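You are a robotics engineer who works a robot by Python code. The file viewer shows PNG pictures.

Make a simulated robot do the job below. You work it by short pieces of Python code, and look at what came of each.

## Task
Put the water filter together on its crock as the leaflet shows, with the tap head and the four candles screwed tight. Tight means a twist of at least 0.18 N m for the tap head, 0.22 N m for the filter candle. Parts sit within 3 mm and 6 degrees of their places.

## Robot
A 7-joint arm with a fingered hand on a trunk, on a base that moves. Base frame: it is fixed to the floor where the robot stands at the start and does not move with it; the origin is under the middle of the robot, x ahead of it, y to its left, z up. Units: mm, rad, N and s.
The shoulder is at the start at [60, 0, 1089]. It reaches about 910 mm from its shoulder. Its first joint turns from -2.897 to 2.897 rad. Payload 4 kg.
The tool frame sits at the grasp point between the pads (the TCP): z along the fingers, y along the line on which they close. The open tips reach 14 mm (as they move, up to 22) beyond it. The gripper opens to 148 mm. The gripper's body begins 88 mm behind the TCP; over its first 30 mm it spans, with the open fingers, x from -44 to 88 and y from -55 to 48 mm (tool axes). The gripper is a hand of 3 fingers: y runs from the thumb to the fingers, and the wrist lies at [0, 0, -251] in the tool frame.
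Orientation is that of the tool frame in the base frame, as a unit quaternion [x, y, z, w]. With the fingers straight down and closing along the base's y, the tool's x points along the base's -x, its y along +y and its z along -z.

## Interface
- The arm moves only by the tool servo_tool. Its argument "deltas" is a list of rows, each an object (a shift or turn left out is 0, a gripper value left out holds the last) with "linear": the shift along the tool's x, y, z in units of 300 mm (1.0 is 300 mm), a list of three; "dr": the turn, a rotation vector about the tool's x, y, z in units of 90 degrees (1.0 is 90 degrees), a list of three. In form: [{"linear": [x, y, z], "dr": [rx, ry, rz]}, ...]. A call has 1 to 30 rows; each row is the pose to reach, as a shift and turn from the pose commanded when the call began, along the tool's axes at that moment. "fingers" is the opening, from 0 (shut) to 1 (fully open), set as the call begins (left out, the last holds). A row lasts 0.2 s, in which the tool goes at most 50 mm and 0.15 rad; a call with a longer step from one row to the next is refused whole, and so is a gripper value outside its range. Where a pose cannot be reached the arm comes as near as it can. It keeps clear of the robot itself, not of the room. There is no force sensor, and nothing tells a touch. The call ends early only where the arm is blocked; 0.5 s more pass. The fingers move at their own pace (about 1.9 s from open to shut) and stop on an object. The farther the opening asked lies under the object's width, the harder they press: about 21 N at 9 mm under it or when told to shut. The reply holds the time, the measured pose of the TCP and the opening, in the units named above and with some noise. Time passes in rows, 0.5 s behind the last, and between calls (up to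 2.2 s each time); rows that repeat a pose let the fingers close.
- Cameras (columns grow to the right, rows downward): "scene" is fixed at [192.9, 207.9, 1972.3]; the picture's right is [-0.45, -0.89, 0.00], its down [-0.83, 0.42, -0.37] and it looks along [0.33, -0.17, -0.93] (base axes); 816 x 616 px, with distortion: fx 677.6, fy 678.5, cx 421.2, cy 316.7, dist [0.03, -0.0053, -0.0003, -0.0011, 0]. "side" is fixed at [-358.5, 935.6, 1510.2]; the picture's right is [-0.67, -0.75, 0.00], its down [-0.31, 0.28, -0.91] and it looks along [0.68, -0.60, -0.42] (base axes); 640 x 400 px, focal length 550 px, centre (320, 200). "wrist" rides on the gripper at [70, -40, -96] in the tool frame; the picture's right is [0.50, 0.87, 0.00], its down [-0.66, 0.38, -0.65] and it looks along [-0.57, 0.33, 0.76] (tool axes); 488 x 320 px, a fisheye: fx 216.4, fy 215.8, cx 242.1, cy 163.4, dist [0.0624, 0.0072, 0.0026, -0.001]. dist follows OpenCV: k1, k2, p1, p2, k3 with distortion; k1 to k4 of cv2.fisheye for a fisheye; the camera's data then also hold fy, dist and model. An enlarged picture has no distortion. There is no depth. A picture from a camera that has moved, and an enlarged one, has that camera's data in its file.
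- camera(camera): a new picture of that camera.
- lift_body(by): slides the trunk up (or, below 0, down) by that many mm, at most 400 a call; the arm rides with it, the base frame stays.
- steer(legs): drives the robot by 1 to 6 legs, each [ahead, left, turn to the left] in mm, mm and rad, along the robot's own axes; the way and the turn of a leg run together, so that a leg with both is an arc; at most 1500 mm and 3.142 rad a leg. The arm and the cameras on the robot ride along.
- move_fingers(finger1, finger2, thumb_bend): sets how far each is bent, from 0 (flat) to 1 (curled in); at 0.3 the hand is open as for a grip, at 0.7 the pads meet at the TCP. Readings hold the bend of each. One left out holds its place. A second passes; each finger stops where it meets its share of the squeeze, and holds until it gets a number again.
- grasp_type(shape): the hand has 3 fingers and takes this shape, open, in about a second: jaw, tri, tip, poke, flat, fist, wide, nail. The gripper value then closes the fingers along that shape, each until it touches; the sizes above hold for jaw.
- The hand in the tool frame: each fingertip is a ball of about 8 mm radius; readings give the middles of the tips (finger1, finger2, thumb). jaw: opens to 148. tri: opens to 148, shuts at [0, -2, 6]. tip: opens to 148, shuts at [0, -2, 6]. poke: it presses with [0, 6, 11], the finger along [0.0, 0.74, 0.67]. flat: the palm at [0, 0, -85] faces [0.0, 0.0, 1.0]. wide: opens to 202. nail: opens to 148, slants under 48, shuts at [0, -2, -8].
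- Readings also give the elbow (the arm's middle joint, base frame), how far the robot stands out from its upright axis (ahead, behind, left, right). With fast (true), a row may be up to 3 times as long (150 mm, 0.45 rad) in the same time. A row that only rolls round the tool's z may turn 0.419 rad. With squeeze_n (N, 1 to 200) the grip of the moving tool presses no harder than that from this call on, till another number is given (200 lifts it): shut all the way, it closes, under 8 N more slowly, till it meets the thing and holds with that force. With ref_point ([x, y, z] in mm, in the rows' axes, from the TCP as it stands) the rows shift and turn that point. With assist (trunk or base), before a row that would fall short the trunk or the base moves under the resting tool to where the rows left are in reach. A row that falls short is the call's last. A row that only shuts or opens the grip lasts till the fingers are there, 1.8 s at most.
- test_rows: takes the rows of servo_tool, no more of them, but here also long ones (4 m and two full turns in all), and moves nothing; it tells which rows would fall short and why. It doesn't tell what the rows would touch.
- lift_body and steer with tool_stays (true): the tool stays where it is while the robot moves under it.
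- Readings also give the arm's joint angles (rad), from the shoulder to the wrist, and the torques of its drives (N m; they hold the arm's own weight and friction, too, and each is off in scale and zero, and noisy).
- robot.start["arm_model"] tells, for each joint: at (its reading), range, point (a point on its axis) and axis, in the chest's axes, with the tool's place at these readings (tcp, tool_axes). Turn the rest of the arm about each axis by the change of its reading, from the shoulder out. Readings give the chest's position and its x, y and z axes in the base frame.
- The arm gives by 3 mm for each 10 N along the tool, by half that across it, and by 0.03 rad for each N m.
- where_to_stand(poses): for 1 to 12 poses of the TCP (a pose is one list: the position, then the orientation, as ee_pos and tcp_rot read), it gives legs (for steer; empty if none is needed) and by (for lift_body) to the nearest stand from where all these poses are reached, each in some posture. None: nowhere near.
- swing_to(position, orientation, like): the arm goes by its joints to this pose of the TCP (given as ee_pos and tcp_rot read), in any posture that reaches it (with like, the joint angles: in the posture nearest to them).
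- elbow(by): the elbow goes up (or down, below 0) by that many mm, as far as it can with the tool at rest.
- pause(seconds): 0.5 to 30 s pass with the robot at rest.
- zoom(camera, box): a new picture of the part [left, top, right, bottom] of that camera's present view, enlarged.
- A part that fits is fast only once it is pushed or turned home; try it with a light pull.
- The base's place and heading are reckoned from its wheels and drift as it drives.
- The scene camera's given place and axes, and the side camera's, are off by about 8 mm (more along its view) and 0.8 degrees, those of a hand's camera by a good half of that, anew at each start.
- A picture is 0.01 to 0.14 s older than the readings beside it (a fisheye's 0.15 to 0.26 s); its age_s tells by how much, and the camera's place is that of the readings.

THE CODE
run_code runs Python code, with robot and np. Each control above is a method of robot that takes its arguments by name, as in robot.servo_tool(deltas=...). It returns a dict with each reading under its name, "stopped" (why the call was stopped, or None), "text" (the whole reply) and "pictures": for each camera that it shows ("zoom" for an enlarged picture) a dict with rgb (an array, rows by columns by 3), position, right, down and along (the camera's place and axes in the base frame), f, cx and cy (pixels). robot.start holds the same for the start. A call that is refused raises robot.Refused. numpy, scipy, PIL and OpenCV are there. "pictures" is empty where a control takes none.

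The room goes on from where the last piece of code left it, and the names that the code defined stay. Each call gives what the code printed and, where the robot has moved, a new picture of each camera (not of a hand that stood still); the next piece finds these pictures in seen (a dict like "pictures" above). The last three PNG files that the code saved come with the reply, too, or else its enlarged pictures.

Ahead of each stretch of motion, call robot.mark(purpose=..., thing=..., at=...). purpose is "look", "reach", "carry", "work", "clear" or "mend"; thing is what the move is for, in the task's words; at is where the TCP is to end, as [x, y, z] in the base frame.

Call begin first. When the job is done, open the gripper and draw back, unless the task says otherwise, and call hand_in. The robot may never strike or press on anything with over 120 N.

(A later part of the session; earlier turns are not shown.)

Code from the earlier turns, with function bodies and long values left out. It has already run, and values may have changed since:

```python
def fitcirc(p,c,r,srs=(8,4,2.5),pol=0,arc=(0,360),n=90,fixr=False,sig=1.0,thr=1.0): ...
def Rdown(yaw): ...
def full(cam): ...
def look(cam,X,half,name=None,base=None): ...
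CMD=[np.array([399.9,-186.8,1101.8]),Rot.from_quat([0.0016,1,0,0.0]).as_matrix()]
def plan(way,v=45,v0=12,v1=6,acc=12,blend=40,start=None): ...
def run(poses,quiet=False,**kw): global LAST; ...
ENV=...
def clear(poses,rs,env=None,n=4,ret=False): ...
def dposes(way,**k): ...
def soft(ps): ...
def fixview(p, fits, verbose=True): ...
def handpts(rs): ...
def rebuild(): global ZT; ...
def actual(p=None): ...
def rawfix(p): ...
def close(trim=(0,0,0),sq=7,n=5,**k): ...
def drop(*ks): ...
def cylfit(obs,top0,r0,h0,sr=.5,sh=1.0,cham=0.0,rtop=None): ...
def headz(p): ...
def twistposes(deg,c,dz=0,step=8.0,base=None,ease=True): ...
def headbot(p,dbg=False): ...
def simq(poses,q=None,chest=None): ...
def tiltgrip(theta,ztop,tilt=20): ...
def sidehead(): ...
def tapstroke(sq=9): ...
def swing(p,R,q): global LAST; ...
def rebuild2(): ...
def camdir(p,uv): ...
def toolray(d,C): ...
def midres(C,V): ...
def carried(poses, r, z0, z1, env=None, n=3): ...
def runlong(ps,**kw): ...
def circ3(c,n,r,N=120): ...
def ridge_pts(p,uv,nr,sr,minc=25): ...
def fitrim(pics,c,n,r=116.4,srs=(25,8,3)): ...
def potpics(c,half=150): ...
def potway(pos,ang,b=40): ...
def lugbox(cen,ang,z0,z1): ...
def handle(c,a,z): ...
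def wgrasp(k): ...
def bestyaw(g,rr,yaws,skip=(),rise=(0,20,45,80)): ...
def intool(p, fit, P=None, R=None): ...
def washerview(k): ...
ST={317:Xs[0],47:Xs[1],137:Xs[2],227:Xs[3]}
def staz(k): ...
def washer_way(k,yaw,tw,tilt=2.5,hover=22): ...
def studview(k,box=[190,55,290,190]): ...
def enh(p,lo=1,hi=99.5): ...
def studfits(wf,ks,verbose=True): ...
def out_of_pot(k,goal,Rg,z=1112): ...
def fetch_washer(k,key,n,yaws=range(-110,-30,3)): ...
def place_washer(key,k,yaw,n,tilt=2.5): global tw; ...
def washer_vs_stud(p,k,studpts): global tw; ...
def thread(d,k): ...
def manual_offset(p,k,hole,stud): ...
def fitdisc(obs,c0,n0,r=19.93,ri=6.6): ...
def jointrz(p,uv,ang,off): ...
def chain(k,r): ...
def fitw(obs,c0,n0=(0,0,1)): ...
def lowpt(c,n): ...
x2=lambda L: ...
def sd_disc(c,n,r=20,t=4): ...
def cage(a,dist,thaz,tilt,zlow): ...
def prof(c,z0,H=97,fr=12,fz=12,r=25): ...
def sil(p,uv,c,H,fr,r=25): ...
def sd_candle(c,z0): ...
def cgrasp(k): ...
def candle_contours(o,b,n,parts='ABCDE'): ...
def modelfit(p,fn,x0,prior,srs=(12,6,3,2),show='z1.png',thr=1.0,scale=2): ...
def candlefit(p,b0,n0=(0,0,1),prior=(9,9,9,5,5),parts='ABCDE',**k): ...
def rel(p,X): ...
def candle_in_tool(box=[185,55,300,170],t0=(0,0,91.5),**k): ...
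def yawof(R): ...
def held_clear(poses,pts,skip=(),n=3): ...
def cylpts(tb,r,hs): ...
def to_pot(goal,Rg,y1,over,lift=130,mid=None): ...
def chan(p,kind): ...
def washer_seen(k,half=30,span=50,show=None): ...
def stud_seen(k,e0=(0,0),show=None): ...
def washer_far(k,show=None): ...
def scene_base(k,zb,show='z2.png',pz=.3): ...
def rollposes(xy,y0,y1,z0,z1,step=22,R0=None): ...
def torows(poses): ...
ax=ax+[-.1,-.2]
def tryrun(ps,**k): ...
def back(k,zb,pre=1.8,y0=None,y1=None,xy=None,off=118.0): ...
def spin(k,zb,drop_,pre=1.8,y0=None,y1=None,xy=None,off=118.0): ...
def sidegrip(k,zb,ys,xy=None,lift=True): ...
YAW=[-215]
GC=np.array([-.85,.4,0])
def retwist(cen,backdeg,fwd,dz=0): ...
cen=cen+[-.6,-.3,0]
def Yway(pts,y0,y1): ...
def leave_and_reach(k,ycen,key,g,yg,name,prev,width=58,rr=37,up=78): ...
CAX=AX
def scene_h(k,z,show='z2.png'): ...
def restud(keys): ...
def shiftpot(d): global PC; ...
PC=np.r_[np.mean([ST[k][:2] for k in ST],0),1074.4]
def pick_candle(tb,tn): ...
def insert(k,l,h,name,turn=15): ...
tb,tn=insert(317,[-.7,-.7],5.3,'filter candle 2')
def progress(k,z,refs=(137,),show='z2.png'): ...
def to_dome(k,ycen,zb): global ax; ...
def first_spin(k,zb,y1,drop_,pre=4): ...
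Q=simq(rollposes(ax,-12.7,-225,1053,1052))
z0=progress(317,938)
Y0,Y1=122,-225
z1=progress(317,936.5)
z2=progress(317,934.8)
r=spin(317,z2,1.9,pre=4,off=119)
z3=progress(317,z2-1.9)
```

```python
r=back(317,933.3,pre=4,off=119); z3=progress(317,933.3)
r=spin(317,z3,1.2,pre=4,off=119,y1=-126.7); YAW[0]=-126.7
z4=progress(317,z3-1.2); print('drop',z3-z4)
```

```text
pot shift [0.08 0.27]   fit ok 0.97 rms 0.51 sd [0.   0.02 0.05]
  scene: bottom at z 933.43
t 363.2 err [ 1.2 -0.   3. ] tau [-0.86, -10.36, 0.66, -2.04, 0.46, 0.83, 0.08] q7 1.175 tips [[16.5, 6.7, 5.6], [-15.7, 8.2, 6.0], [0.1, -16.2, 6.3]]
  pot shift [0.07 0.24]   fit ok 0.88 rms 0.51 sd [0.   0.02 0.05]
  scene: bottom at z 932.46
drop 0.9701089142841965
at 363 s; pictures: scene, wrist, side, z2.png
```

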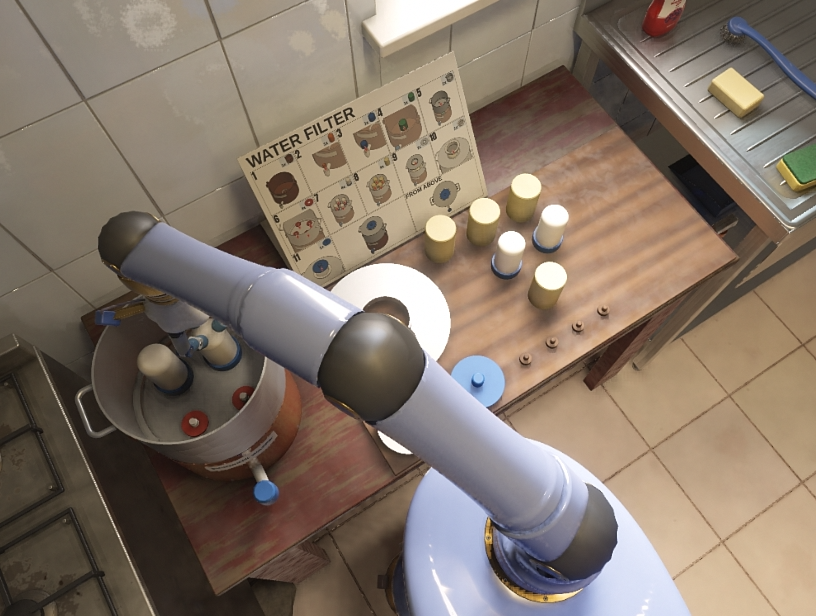

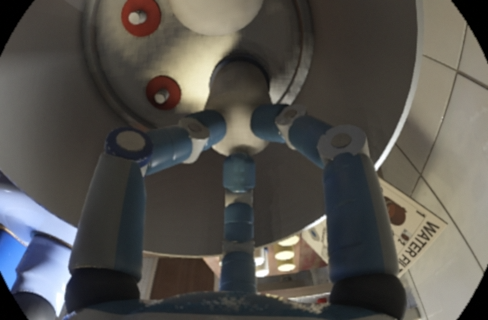

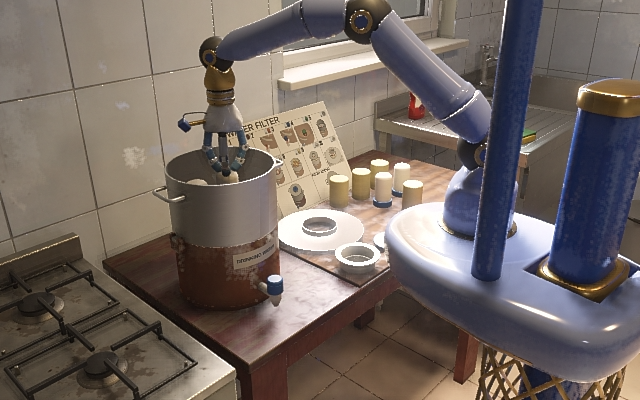

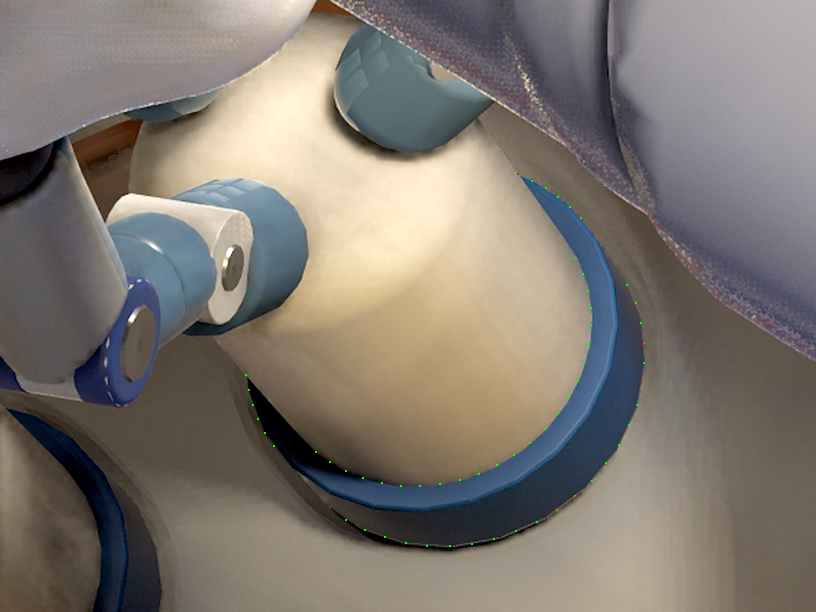

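```python
zc=CMD[0][2]
r=run(rollposes(ax,-126.7,-205,zc,zc-.4,step=16)); YAW[0]=-205
z5=progress(317,z4-.3); print('drop',z4-z5)
```

```text
t 364.8 pos [ 652.   313.8 1051. ] err [ 0.98 -1.93  4.17] rot err deg [-0.25 -0.06  0.51] w 17.7 stop None
   q [-0.782, 0.723, -0.36, 1.241, 0.246, 1.22, 2.416] tau [-1.29, -10.46, 0.19, -3.09, 0.66, -0.27, 0.0] chest z 1149.1
   tips [[12.7, 9.6, 4.4], [-13.8, 9.1, 6.4], [0.1, -16.2, 6.3]] bend [0.66, 0.65, 0.65]
  pot shift [0.07 0.25]   fit ok 0.83 rms 0.56 sd [0.   0.   0.07]
  scene: bottom at z 932.29
drop 0.1635942912714654
at 365 s; pictures: scene, wrist, side, z2.png
```

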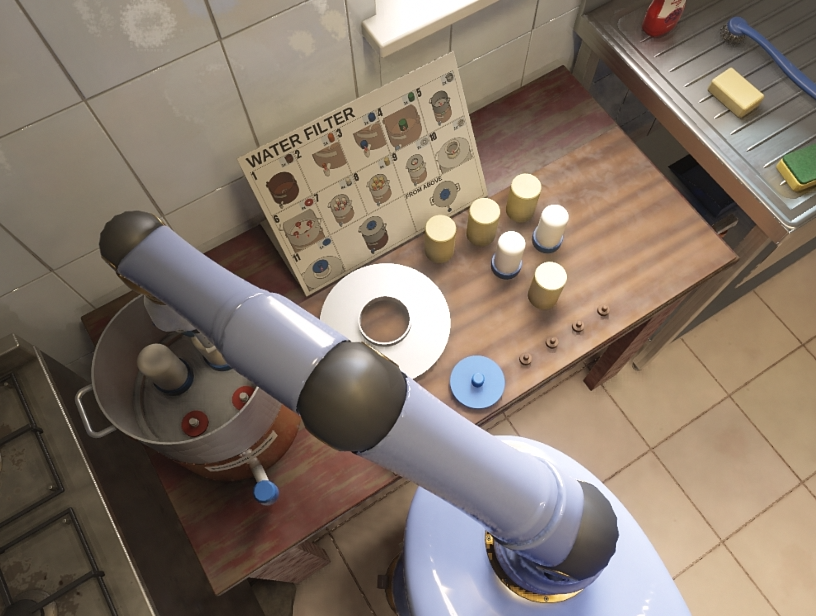

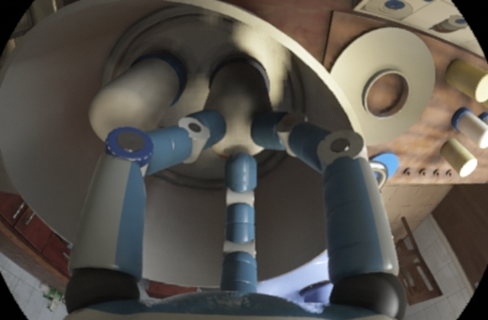

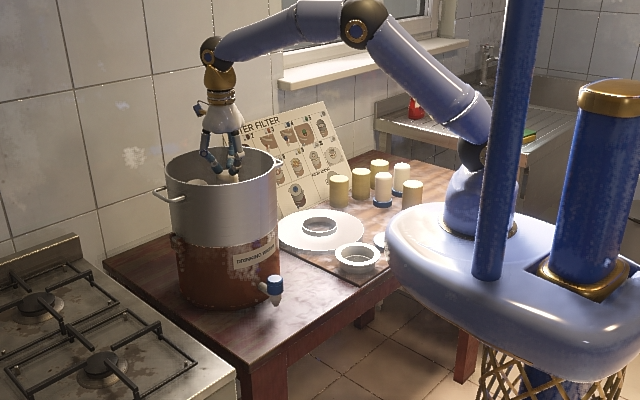

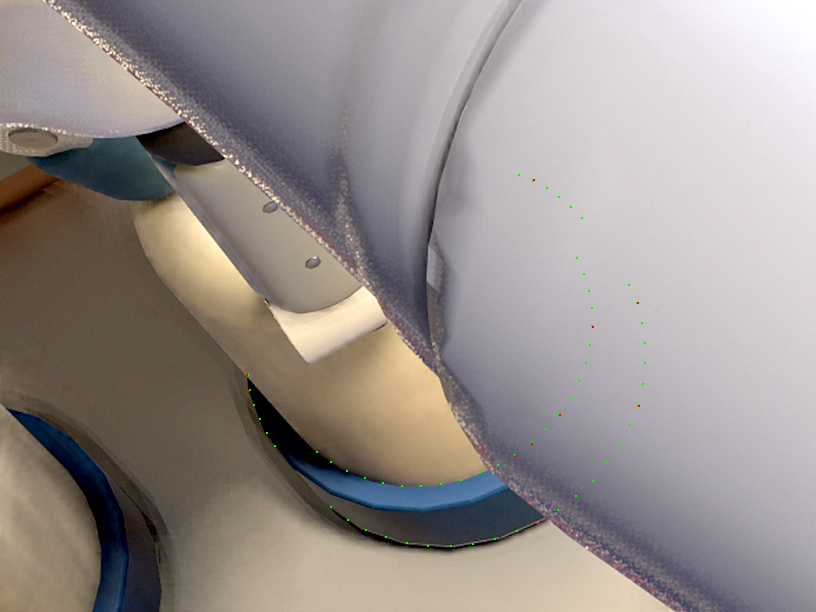

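```python
r=back(317,932.3,pre=4,off=119,y0=-205,y1=73); z5=progress(317,932.3)
r=spin(317,z5,.9,pre=4,off=119,y0=73,y1=-126.7); YAW[0]=-126.7
z6=progress(317,z5-.7); print('drop',z5-z6)
```

```text
pot shift [0.06 0.27]   fit ok 0.73 rms 0.41 sd [0.   0.01 0.05]
  scene: bottom at z 932.49
t 370.9 err [ 0.9 -1.7  3.9] tau [-1.41, -10.97, 0.87, -2.11, 0.62, 0.57, 0.1] q7 1.175 tips [[16.0, 8.4, 5.6], [-17.0, 6.3, 5.5], [0.1, -16.2, 6.3]]
  pot shift [-0.    0.03]   fit ok 0.88 rms 0.48 sd [0.   0.02 0.05]
  scene: bottom at z 932.21
drop 0.28765599604571435
at 371 s; pictures: scene, wrist, side, z2.png
```

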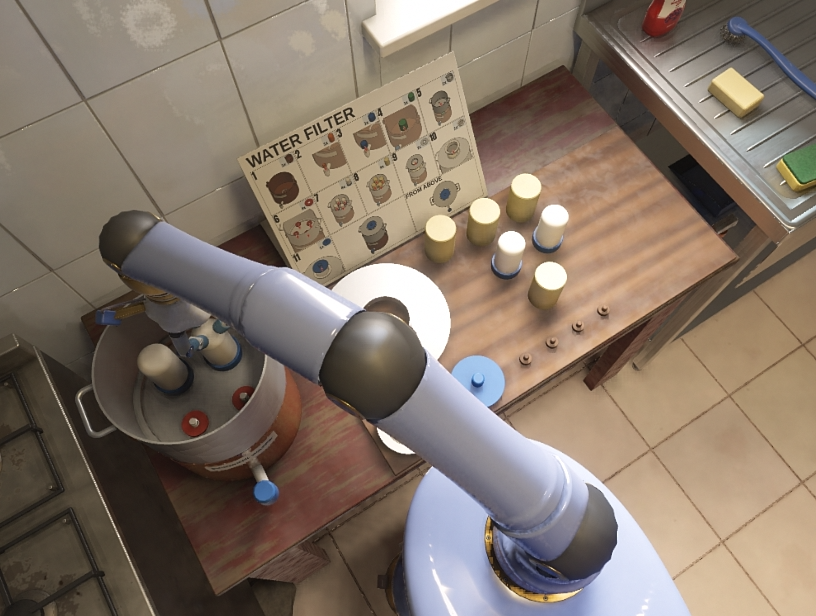

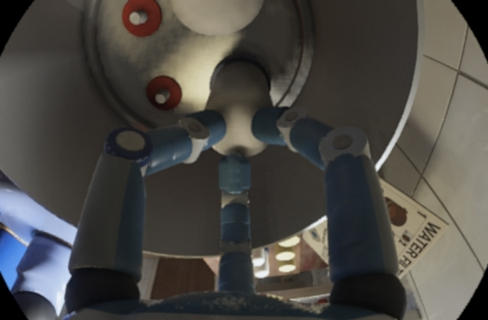

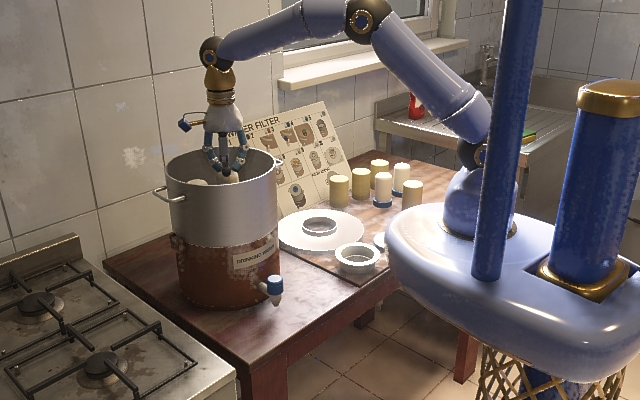

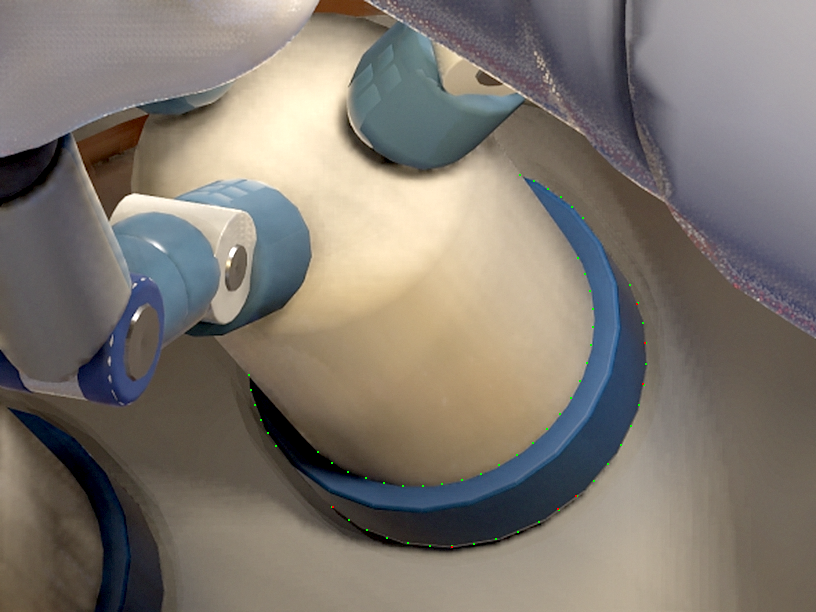

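```python
def tighten1(k,zb,ys,turn=15):
    global cen
    y0=YAW[0]; zc=zb+119; zg=zb+82+10.5
    if abs(y0-ys)>1: run([(np.r_[ax,zc+1.5],Rdown(y0))]+rollposes(ax,y0,ys,zc+2,zc+2,step=22),quiet=True); zz=(zc+1,zc-6,zc-17,zg+1.5,zg)
    else: zz=(zc,zc,zc-7,zc-18,zg+1.5,zg)
    ps=[(np.r_[ax,z],Rdown(ys)) for z in zz]; print(clear(ps[-1:],33.5,ret=True)[:2])
    run(ps,fingers=51/148,quiet=True); YAW[0]=ys
    t1,t2,p=candle_in_tool([172,60,308,196],t0=(0,0,92.5),prior=(3,3,1,.15,.15)); t=t1+t2*81
    assert np.hypot(*(t-GC)[:2])<3.5
    P0=CMD[0]+CMD[1]@np.r_[(t-GC)[:2]*.75,0]; R0=CMD[1].copy(); cen=P0+R0@GC
    r=run([(P0,R0)]*2+[(P0-[0,0,.6],R0)]+twistposes(-turn,cen,dz=-.1,step=3.5,base=(P0-[0,0,.6],R0)),fingers=0.0,squeeze_n=200); YAW[0]-=turn; return r
r=tighten1(317,932,-126.7)
```

```text
[(2.6, 'pot2', 'f1p', 0), (10.3, 'hb', 'f1m', 0)]
  fit ok 0.88 rms 0.45 sd [0.04 0.03 0.09 0.08 0.12]
  candle in tool: bottom [ 1.47 -0.58 90.57] at tips [ 0.25 -0.35  9.58] tilt 0.88
t 375.1 pos [ 649.4  316.6 1023.8] err [-1.9  -0.05  0.  ] rot err deg [-0.11 -0.04  0.6 ] w 45.9 stop None
   q [-0.646, 0.724, -0.119, 1.283, 0.084, 1.141, 1.412] tau [-0.08, -16.62, -0.59, -5.78, 0.33, -0.27, 0.25] chest z 1148.7
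   tips [[26.8, 14.0, 5.4], [-25.2, 15.5, 4.8], [-0.1, -28.3, 5.3]] bend [0.58, 0.59, 0.58]
at 375 s; pictures: scene, wrist, side, z1.png
```

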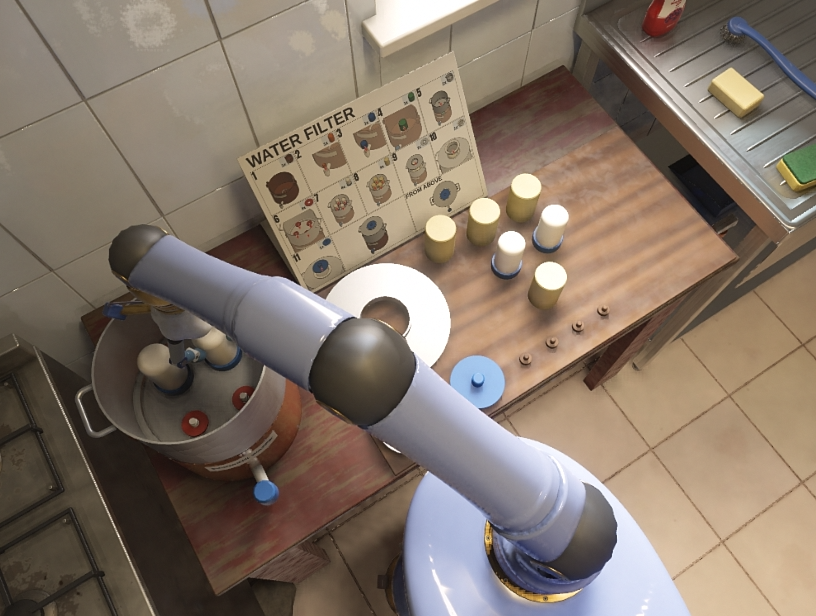

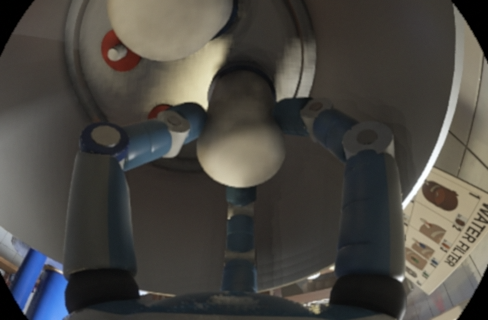

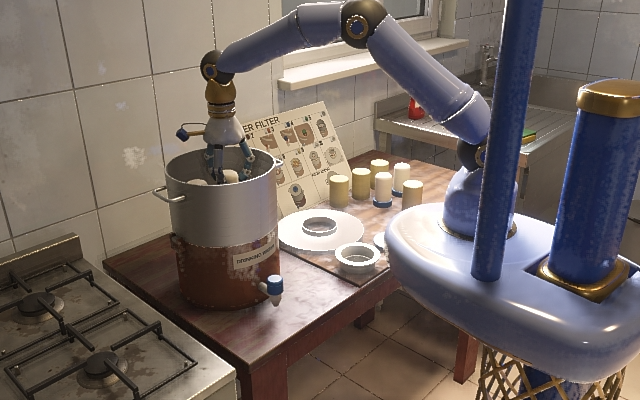

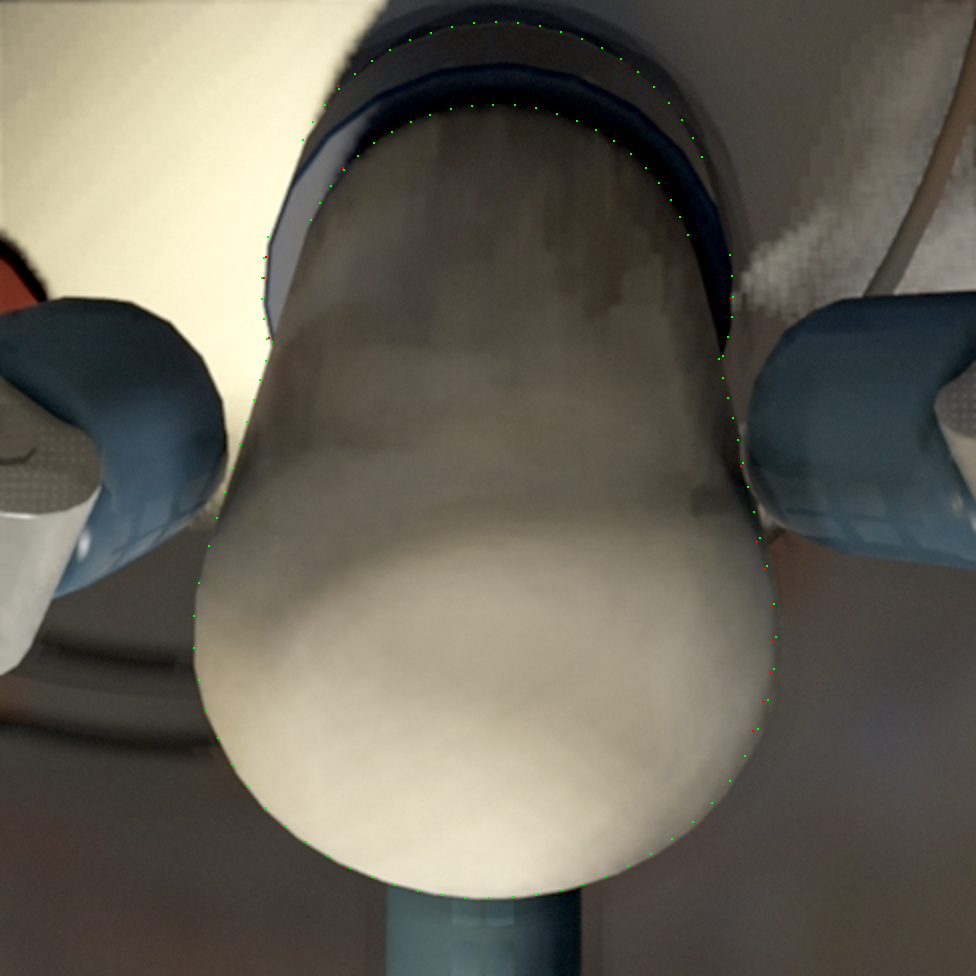

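```python
r=retwist(cen,17,15.5,dz=0); print(YAW)
```

```text
t 378.6 pos [ 649.   316.6 1023.3] err [-2.27 -0.06 -0.5 ] rot err deg [0.  0.  0.7] w 46.8 stop None
   q [-0.639, 0.724, -0.112, 1.283, 0.084, 1.14, 1.381] tau [1.01, -18.1, -1.26, -7.69, 0.09, -1.08, 0.48] chest z 1148.6
   tips [[28.7, 10.9, 5.7], [-24.4, 17.2, 5.2], [-0.2, -28.0, 4.8]] bend [0.58, 0.59, 0.58]
[-140.2]
at 379 s; pictures: scene, wrist, side
```

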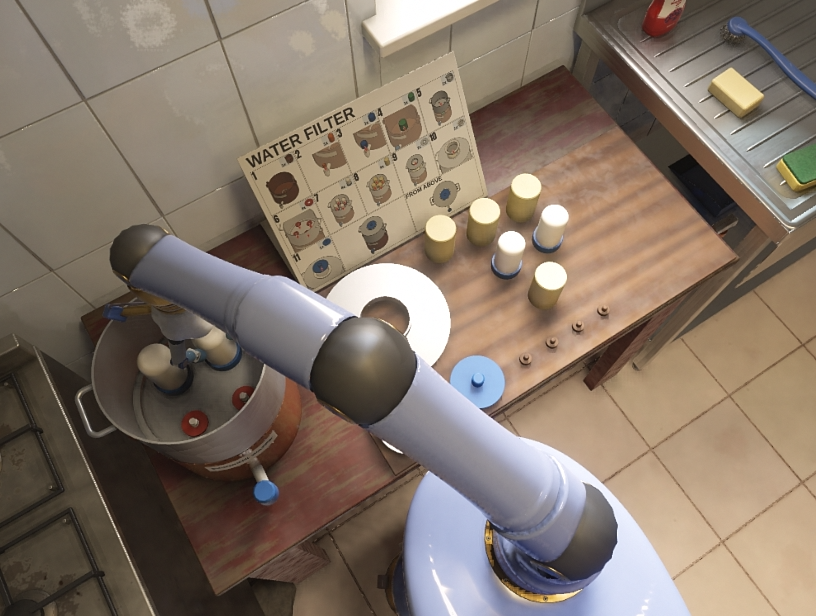

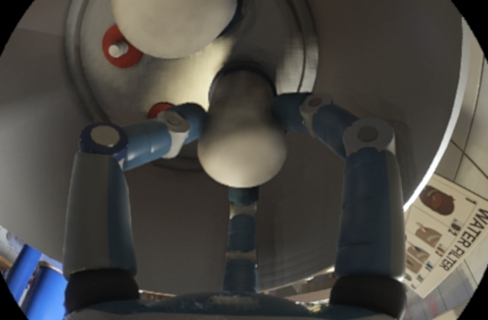

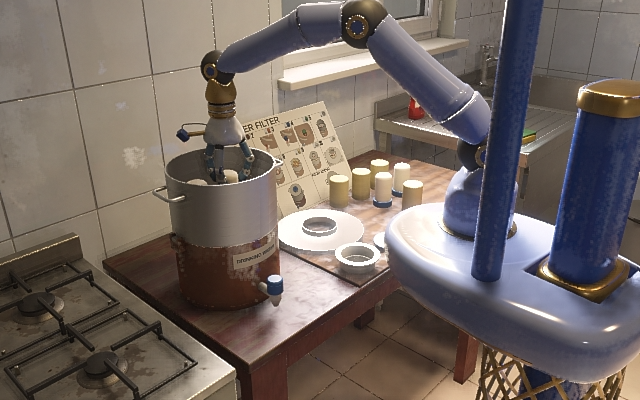

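```python
ENV['on317']=sd_candle(ST[317],932)
bestyaw(cgrasp('c2'),36,range(-120,-60,3),skip=('tray','c2'))
yg=-96
leave_and_reach(317,-132.7,'c2',cgrasp('c2')-Rdown(yg)@GC,yg,'filter candle 3','filter candle 2',width=56,rr=36)
tb,tn,p=candle_in_tool([178,60,302,190],prior=(5,5,2,.2,.2))
zs_=look('scene',PC-[0,0,120],120,'z2.png'); restud((137,227))
for k in (47,317):
    sc2=look('scene',ST[k]+[0,0,45],70); bb,nn=candlefit(sc2,np.r_[ST[k][:2],932],prior=(.3,.3,5,1,1),show=None); print('candle',k,bb-ST[k],nn.round(3))
```

```text
[(19.2, -99, 'c3', 'f1d'), (18.8, -96, 'sl4', 'f2d'), (18.2, -102, 'c3', 'f1d')]
[(5.7, 'on317', 'f1d', 0), (8.2, 'pot2', 'f0p', 0), (15.1, 'hb', 'f1d', 0), (19.2, 'sl4', 'f2d', 60)]
q min [-0.63  0.23 -0.22  1.16  0.03  0.73 -0.49] 
q max [ 0.36  0.85 -0.08  1.85  0.18  1.34  1.32  0.  ] 
max step [0.09 0.12 0.03 0.18 0.02 0.09 0.16]
20
t 383.6 pos [ 641.  -213.4  876.7] err [-1.31  1.47  0.  ] rot err deg [-0.15  0.17 -0.32] w 56.1 stop None
   q [0.349, 0.841, -0.152, 1.587, 0.166, 0.726, -0.468] tau [-0.01, -16.63, -0.65, -4.42, -0.03, -0.03, -0.01] chest z 1148.1
   tips [[30.1, 18.1, 5.5], [-30.8, 17.5, 4.8], [-0.9, -36.4, 6.3]] bend [0.55, 0.55, 0.55]
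  fit ok 0.84 rms 0.46 sd [0.03 0.03 0.07 0.06 0.09]
  candle in tool: bottom [-1.05  0.13 89.84] at tips [-1.5   0.09  8.84] tilt 0.32
137 [0.41 0.34 0.  ] 4.99 0.9
227 [0.56 0.32 0.  ] 4.98 0.95
  fit ok 0.83 rms 0.41 sd [0.12 0.06 0.34 0.11 0.07]
candle 47 [ -0.05   0.39 -13.11] [0.01 0.   1.  ]
  fit ok 0.88 rms 0.45 sd [0.13 0.05 0.34 0.11 0.06]
candle 317 [ -0.05   0.47 -12.79] [0.01 0.   1.  ]
at 384 s; pictures: scene, wrist, side, z1.png, z2.png
```

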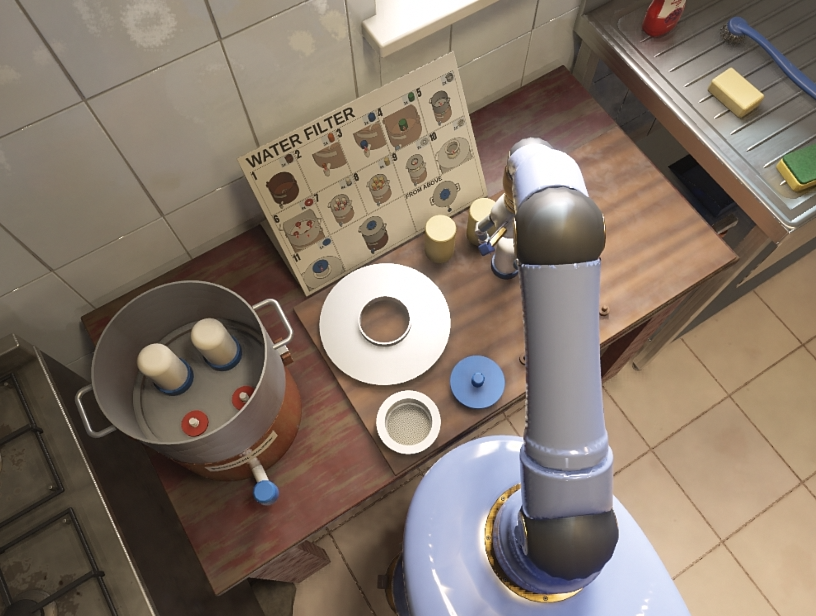

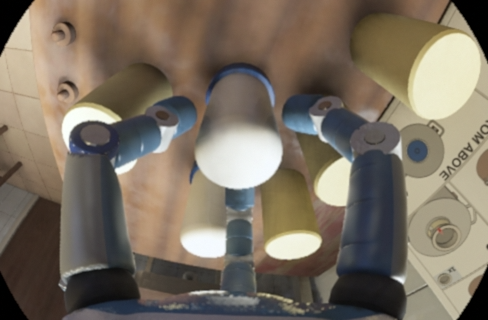

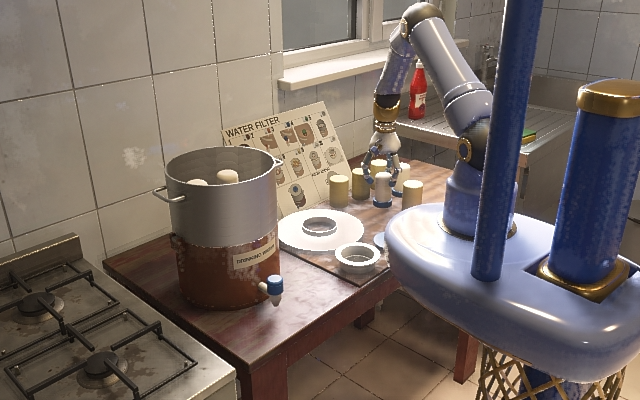

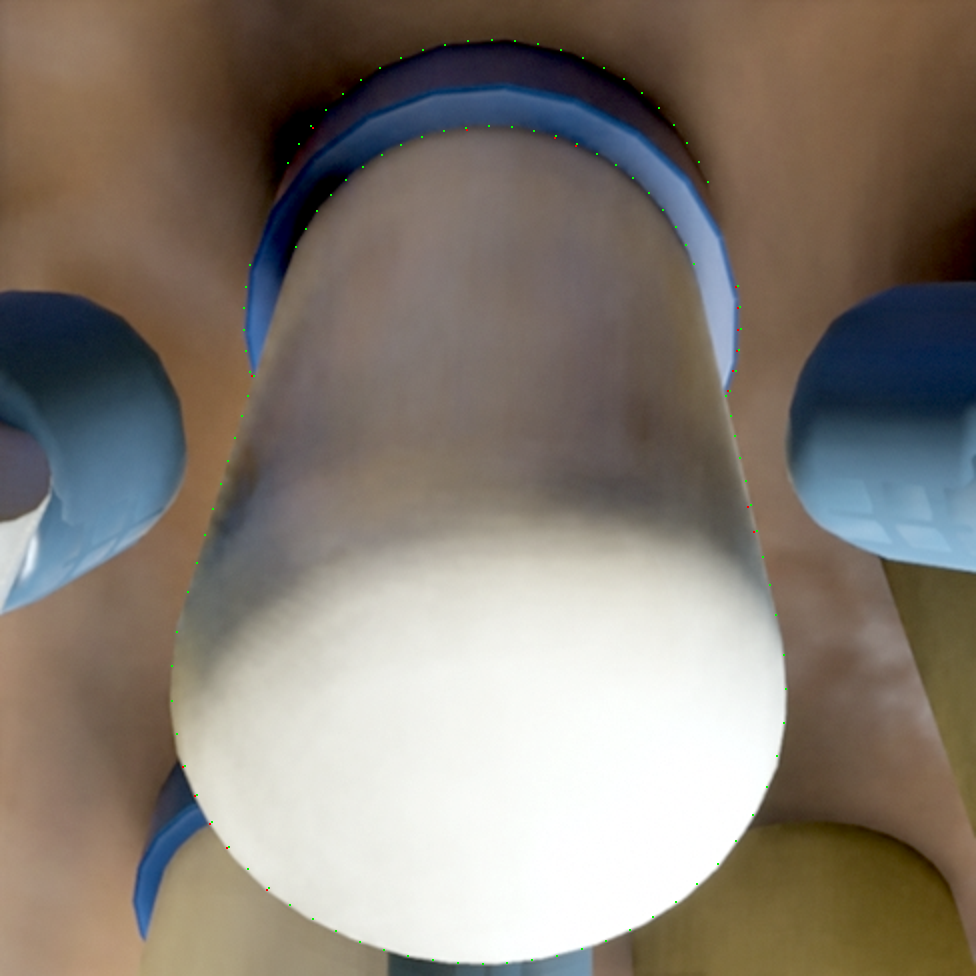

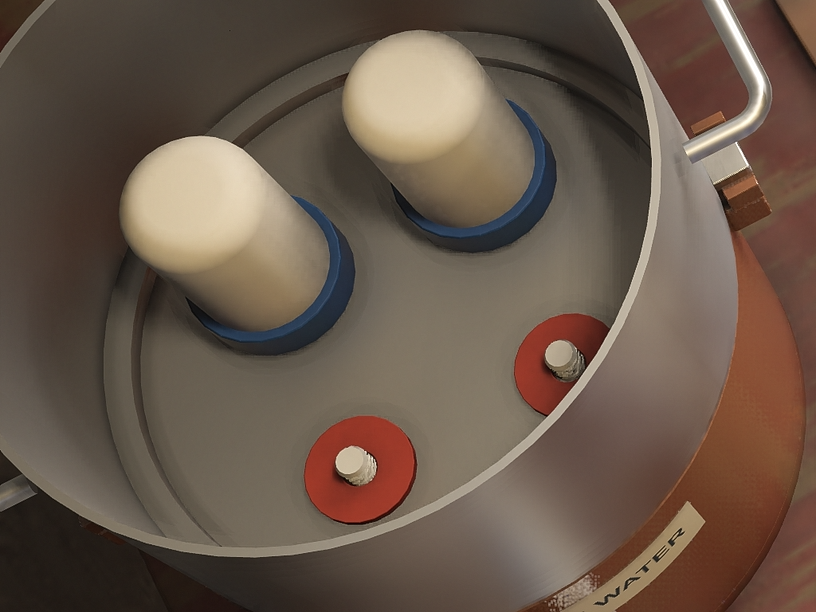

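```python
shiftpot([.48,.35])
tb,tn,p=pick_candle(tb,tn); drop('c2')
y1=47.3+7; Rg=Rdown(y1); goal=ST[137]+[0,0,5.5]-Rg@tb
way=to_pot(goal,Rg,y1,1188,lift=130,mid=(565,350)); way[1]=((555,130,1196),way[1][1],100)
D=dposes(way); o=clear(D,30.5,ret=True); print(o[:4]); h=held_clear(D[3:],cylpts(tb,29,(0,18)),skip=('tray',),n=5); print(h)
ps=soft(plan(way,v=46,v0=5,v1=1.5,acc=10)); print(len(ps)); Q=simq(ps)
assert o[0][0]>2 and h[0][0]>12 and Q[:,7].max()<1 and np.hypot(*tb[:2])<3
robot.mark(purpose='carry',thing='filter candle 3',at=(ST[137]+[0,0,84]).round().tolist())
run(ps); YAW[0]=y1
tb,tn,p=candle_in_tool([172,60,308,196],t0=tb); P,R=actual(p); print('candle bottom - stud',P+R@tb-ST[137],'axis',(R@tn).round(3),'TCP-CMD',P-CMD[0])
e1=stud_seen(227,show='z3.png'); washer_far(227)
def candle_seen(j,show=None):
    b=full('wrist'); q=look('wrist',np.r_[ST[j][:2],985],75,base=b); bb,nn=candlefit(q,np.r_[ST[j][:2],932],prior=(5,5,1.5,.2,.2),show=show,srs=(14,8,4,2)); print('  candle',j,'seen off by',(bb-np.r_[ST[j][:2],932]).round(2)); return bb
b=scene_base(137,ST[137][2]+5)
```

```text
width 46.0
  fit ok 0.85 rms 0.54 sd [0.04 0.04 0.09 0.08 0.11]
  candle in tool: bottom [-0.39  0.69 89.23] at tips [-1.11 -0.1   8.24] tilt 0.75
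[(4.6, 'pot2', 'f1p', 60), (15.4, 'ha', 'f1d', 60), (21.9, 'sl4', 'f2d', 0), (23.6, 'c3', 'f1d', 0)]
[(20.8, 'wa137', 57), (21.9, 'step', 57), (22.3, 'floor', 57), (23.6, 'st137', 57), (24.3, 'on47', 57)]
29
q min [-0.48  0.11 -0.17  1.22 -0.33  0.75 -1.53] 
q max [ 0.35  0.82  0.49  1.8   0.16  1.47 -0.46  0.  ] 
max step [0.05 0.1  0.05 0.1  0.04 0.08 0.07]
t 391.5 pos [ 568.7  394.4 1038.7] err [ 1.38  0.26 -1.33] rot err deg [-0.1  0.2 -0.2] w 44.7 stop None
   q [-0.471, 0.703, 0.497, 1.349, -0.339, 1.176, -1.518] tau [-0.08, -15.98, 2.49, -6.34, -0.03, 0.1, 0.0] chest z 1148.0
   tips [[24.9, 14.4, 6.0], [-27.5, 16.0, 6.4], [-0.1, -29.5, 4.2]] bend [0.59, 0.57, 0.58]
  fit ok 0.77 rms 0.50 sd [0.05 0.04 0.07 0.07 0.12]
  candle in tool: bottom [-0.74  0.34 92.1 ] at tips [-3.48  0.91 11.15] tilt 1.98
candle bottom - stud [-0.48  1.44  2.21] axis [0.02 0.03 1.  ] TCP-CMD [-0.61  1.54 -0.42]
  stud 227 out of view
  washer 227 seen off by [-0.31  0.37] frac 0.4
  fit ok 0.72 rms 0.51 sd [0.08 0.05 0.2  0.08 0.08]
  scene: bottom - stud [-0.71  0.69  4.91]
at 391 s; pictures: scene, wrist, side, z1.png, z2.png
```

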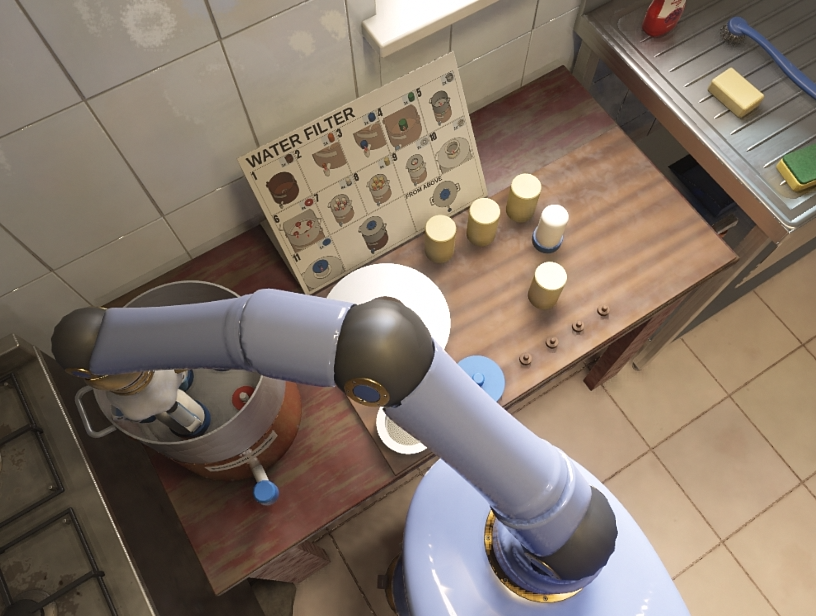

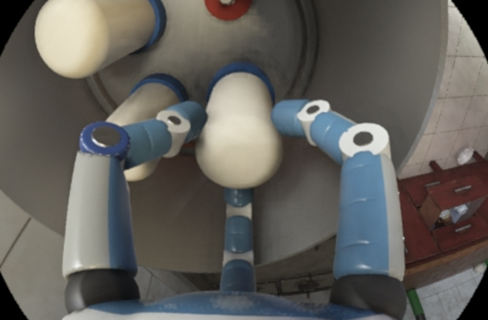

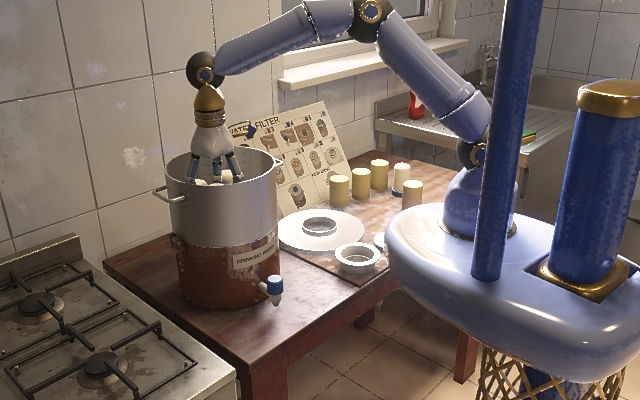

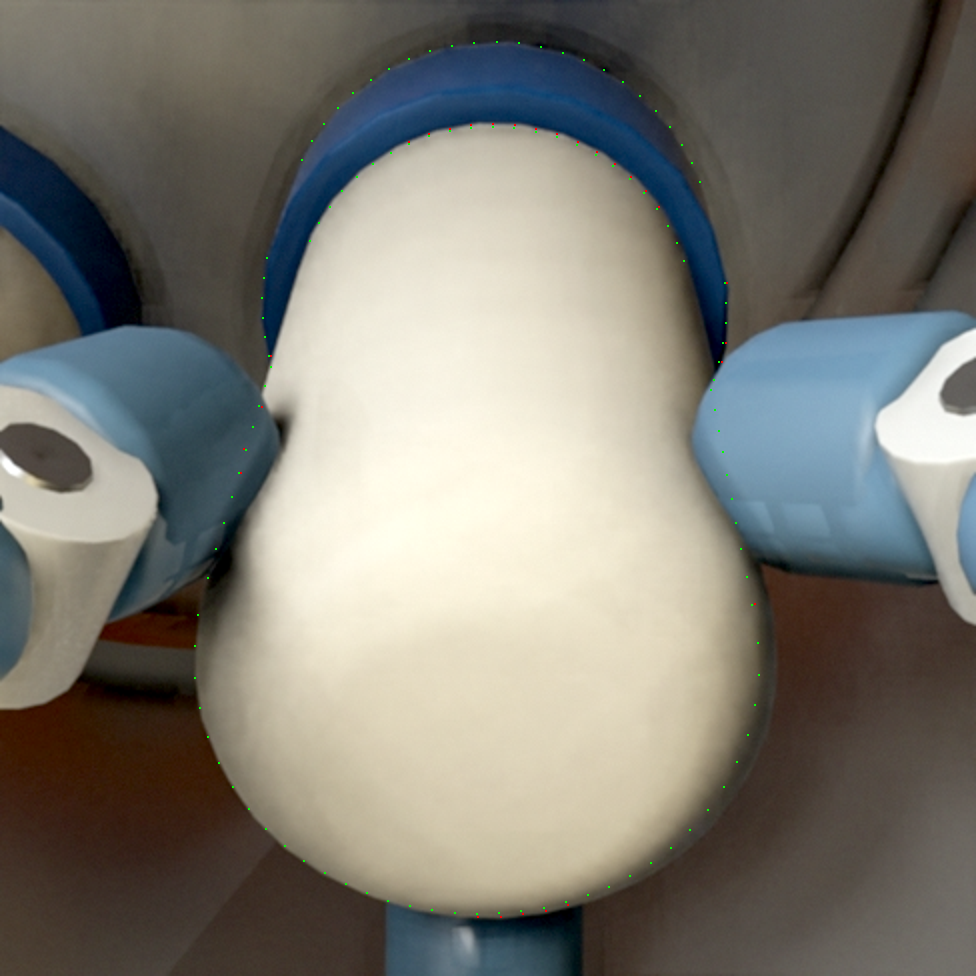

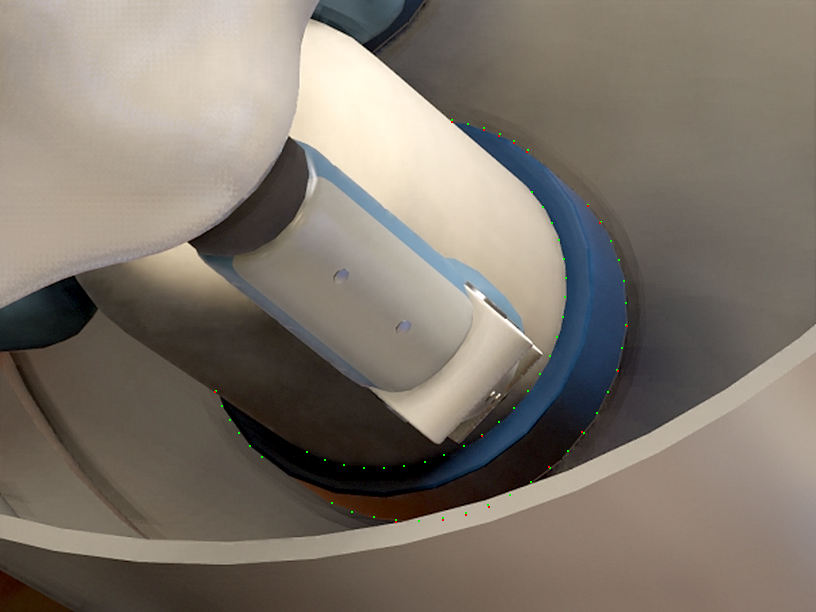

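```python
tb,tn,p=candle_in_tool([172,60,308,196],t0=(-.4,.7,89.4),prior=(5,5,.05,.3,.3),srs=(6,3,2)); P,R=actual(p); print('candle bottom - stud',P+R@tb-ST[137],'axis',(R@tn).round(3))
def base_seen(j,show=None):
    b=full('wrist'); q=look('wrist',np.r_[ST[j][:2],945],45,base=b); bb,nn=candlefit(q,np.r_[ST[j][:2],932],prior=(5,5,.05,.05,.05),parts='ABC',show=show,srs=(14,8,4,2),scale=1); print('  base',j,'seen off by',(bb-np.r_[ST[j][:2],932]).round(2)); return bb
base_seen(47,'z2.png'); base_seen(317,'z3.png')
```

```text
fit ok 0.81 rms 0.51 sd [0.05 0.03 0.02 0.07 0.08]
  candle in tool: bottom [-0.46  0.13 89.4 ] at tips [-0.72  0.28  8.4 ] tilt 0.21
candle bottom - stud [-0.47  1.1   4.91] axis [0.   0.01 1.  ]
  fit ok 0.70 rms 0.51 sd [0.04 0.03 0.02 0.02 0.02]
  base 47 seen off by [ 0.08  0.78 -0.  ]
  fit ok 0.83 rms 0.44 sd [0.02 0.03 0.02 0.02 0.02]
  base 317 seen off by [-0.04  0.36  0.  ]
at 391 s; pictures: z1.png, z2.png, z3.png
```

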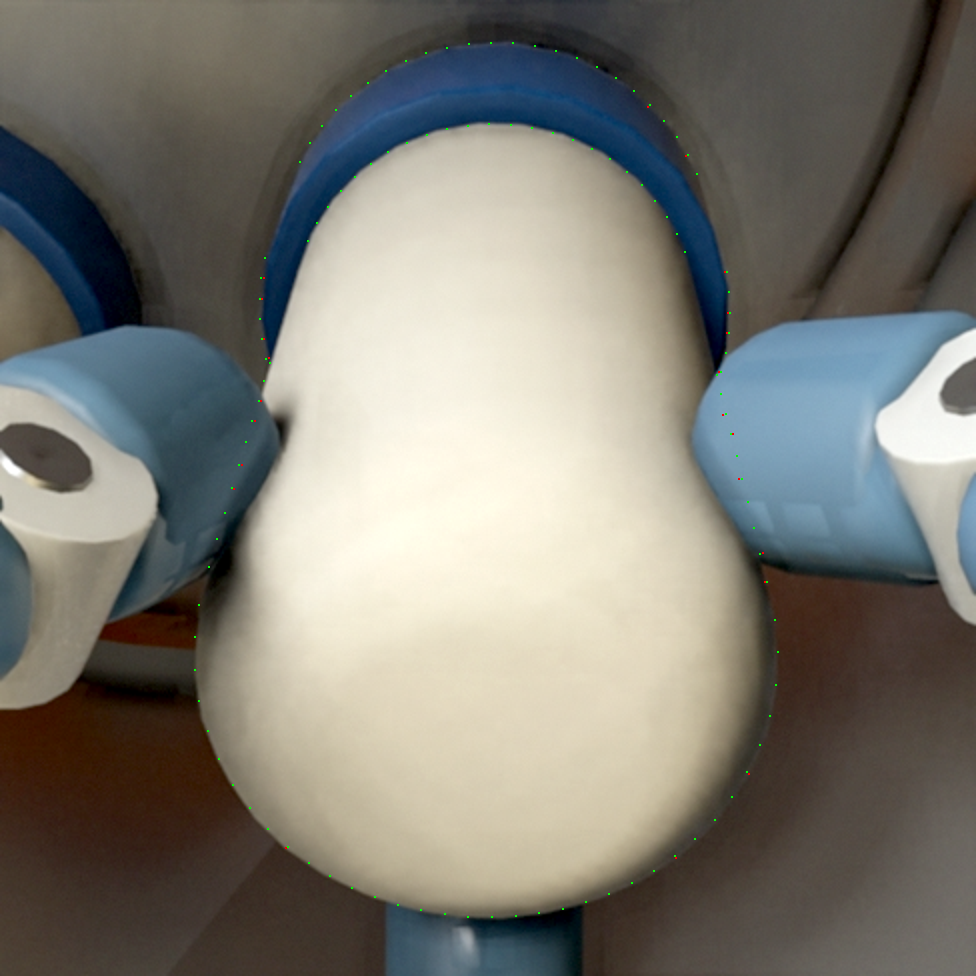

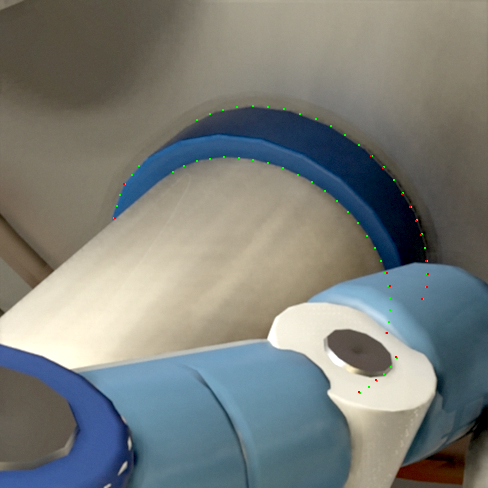

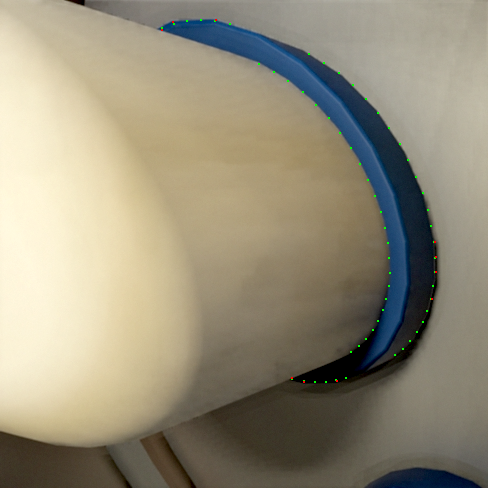

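```python
tb0,tn0=tb.copy(),tn.copy()
def insert(k,l,h,name,turn=15):
    P0,R0=CMD[0].copy(),CMD[1].copy(); l=np.r_[l,0]; dz=-(h+6.8+1.0)
    rows=[(P0+l*.8+[0,0,-1.2],R0),(P0+l+[0,0,-3],R0)]; z=-3
    while z-2>dz+.7: z-=2; rows.append((P0+l+[0,0,z],R0))
    rows.append((P0+l+[0,0,dz],R0)); cen=rows[-1][0]+R0@(tb+tn*50)
    robot.mark(purpose='work',thing=name,at=rows[-1][0].round().tolist())
    run(rows+twistposes(-turn,cen,dz=-.1,step=4,base=rows[-1])); YAW[0]-=turn
    t1,t2,p=candle_in_tool([172,60,308,196],t0=tb,prior=(5,5,.5,.5,.5),srs=(6,3,2)); P,R=actual(p); print('candle bottom - stud',P+R@t1-ST[k],'axis',(R@t2).round(3),'TCP-CMD',P-CMD[0]); return t1,t2
tb,tn=insert(137,[.6,-.6],5.0,'filter candle 3')
z0=progress(137,938,refs=(227,))
```

```text
t 394.2 pos [ 566.8  393.6 1028.4] err [-0.96 -0.01  1.27] rot err deg [ 0.03  0.25 -0.04] w 44.5 stop None
   q [-0.503, 0.702, 0.438, 1.37, -0.304, 1.14, -1.283] tau [-0.55, -14.76, 1.93, -5.68, 0.07, -0.71, 0.01] chest z 1148.1
   tips [[24.9, 14.4, 6.0], [-27.2, 15.6, 5.3], [-0.6, -28.0, 5.0]] bend [0.59, 0.58, 0.58]
  fit ok 0.81 rms 0.50 sd [0.04 0.04 0.09 0.07 0.13]
  candle in tool: bottom [-0.59  0.44 89.45] at tips [-0.71  0.61  8.45] tilt 0.15
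candle bottom - stud [ 0.09 -0.23 -6.69] axis [0.01 0.   1.  ] TCP-CMD [-0.45  0.44  0.93]
  pot shift [-0.1  -0.05]   fit ok 0.58 rms 0.60 sd [0.   0.   0.08]
  scene: bottom at z 937.71
at 394 s; pictures: scene, wrist, side, z1.png, z2.png
```

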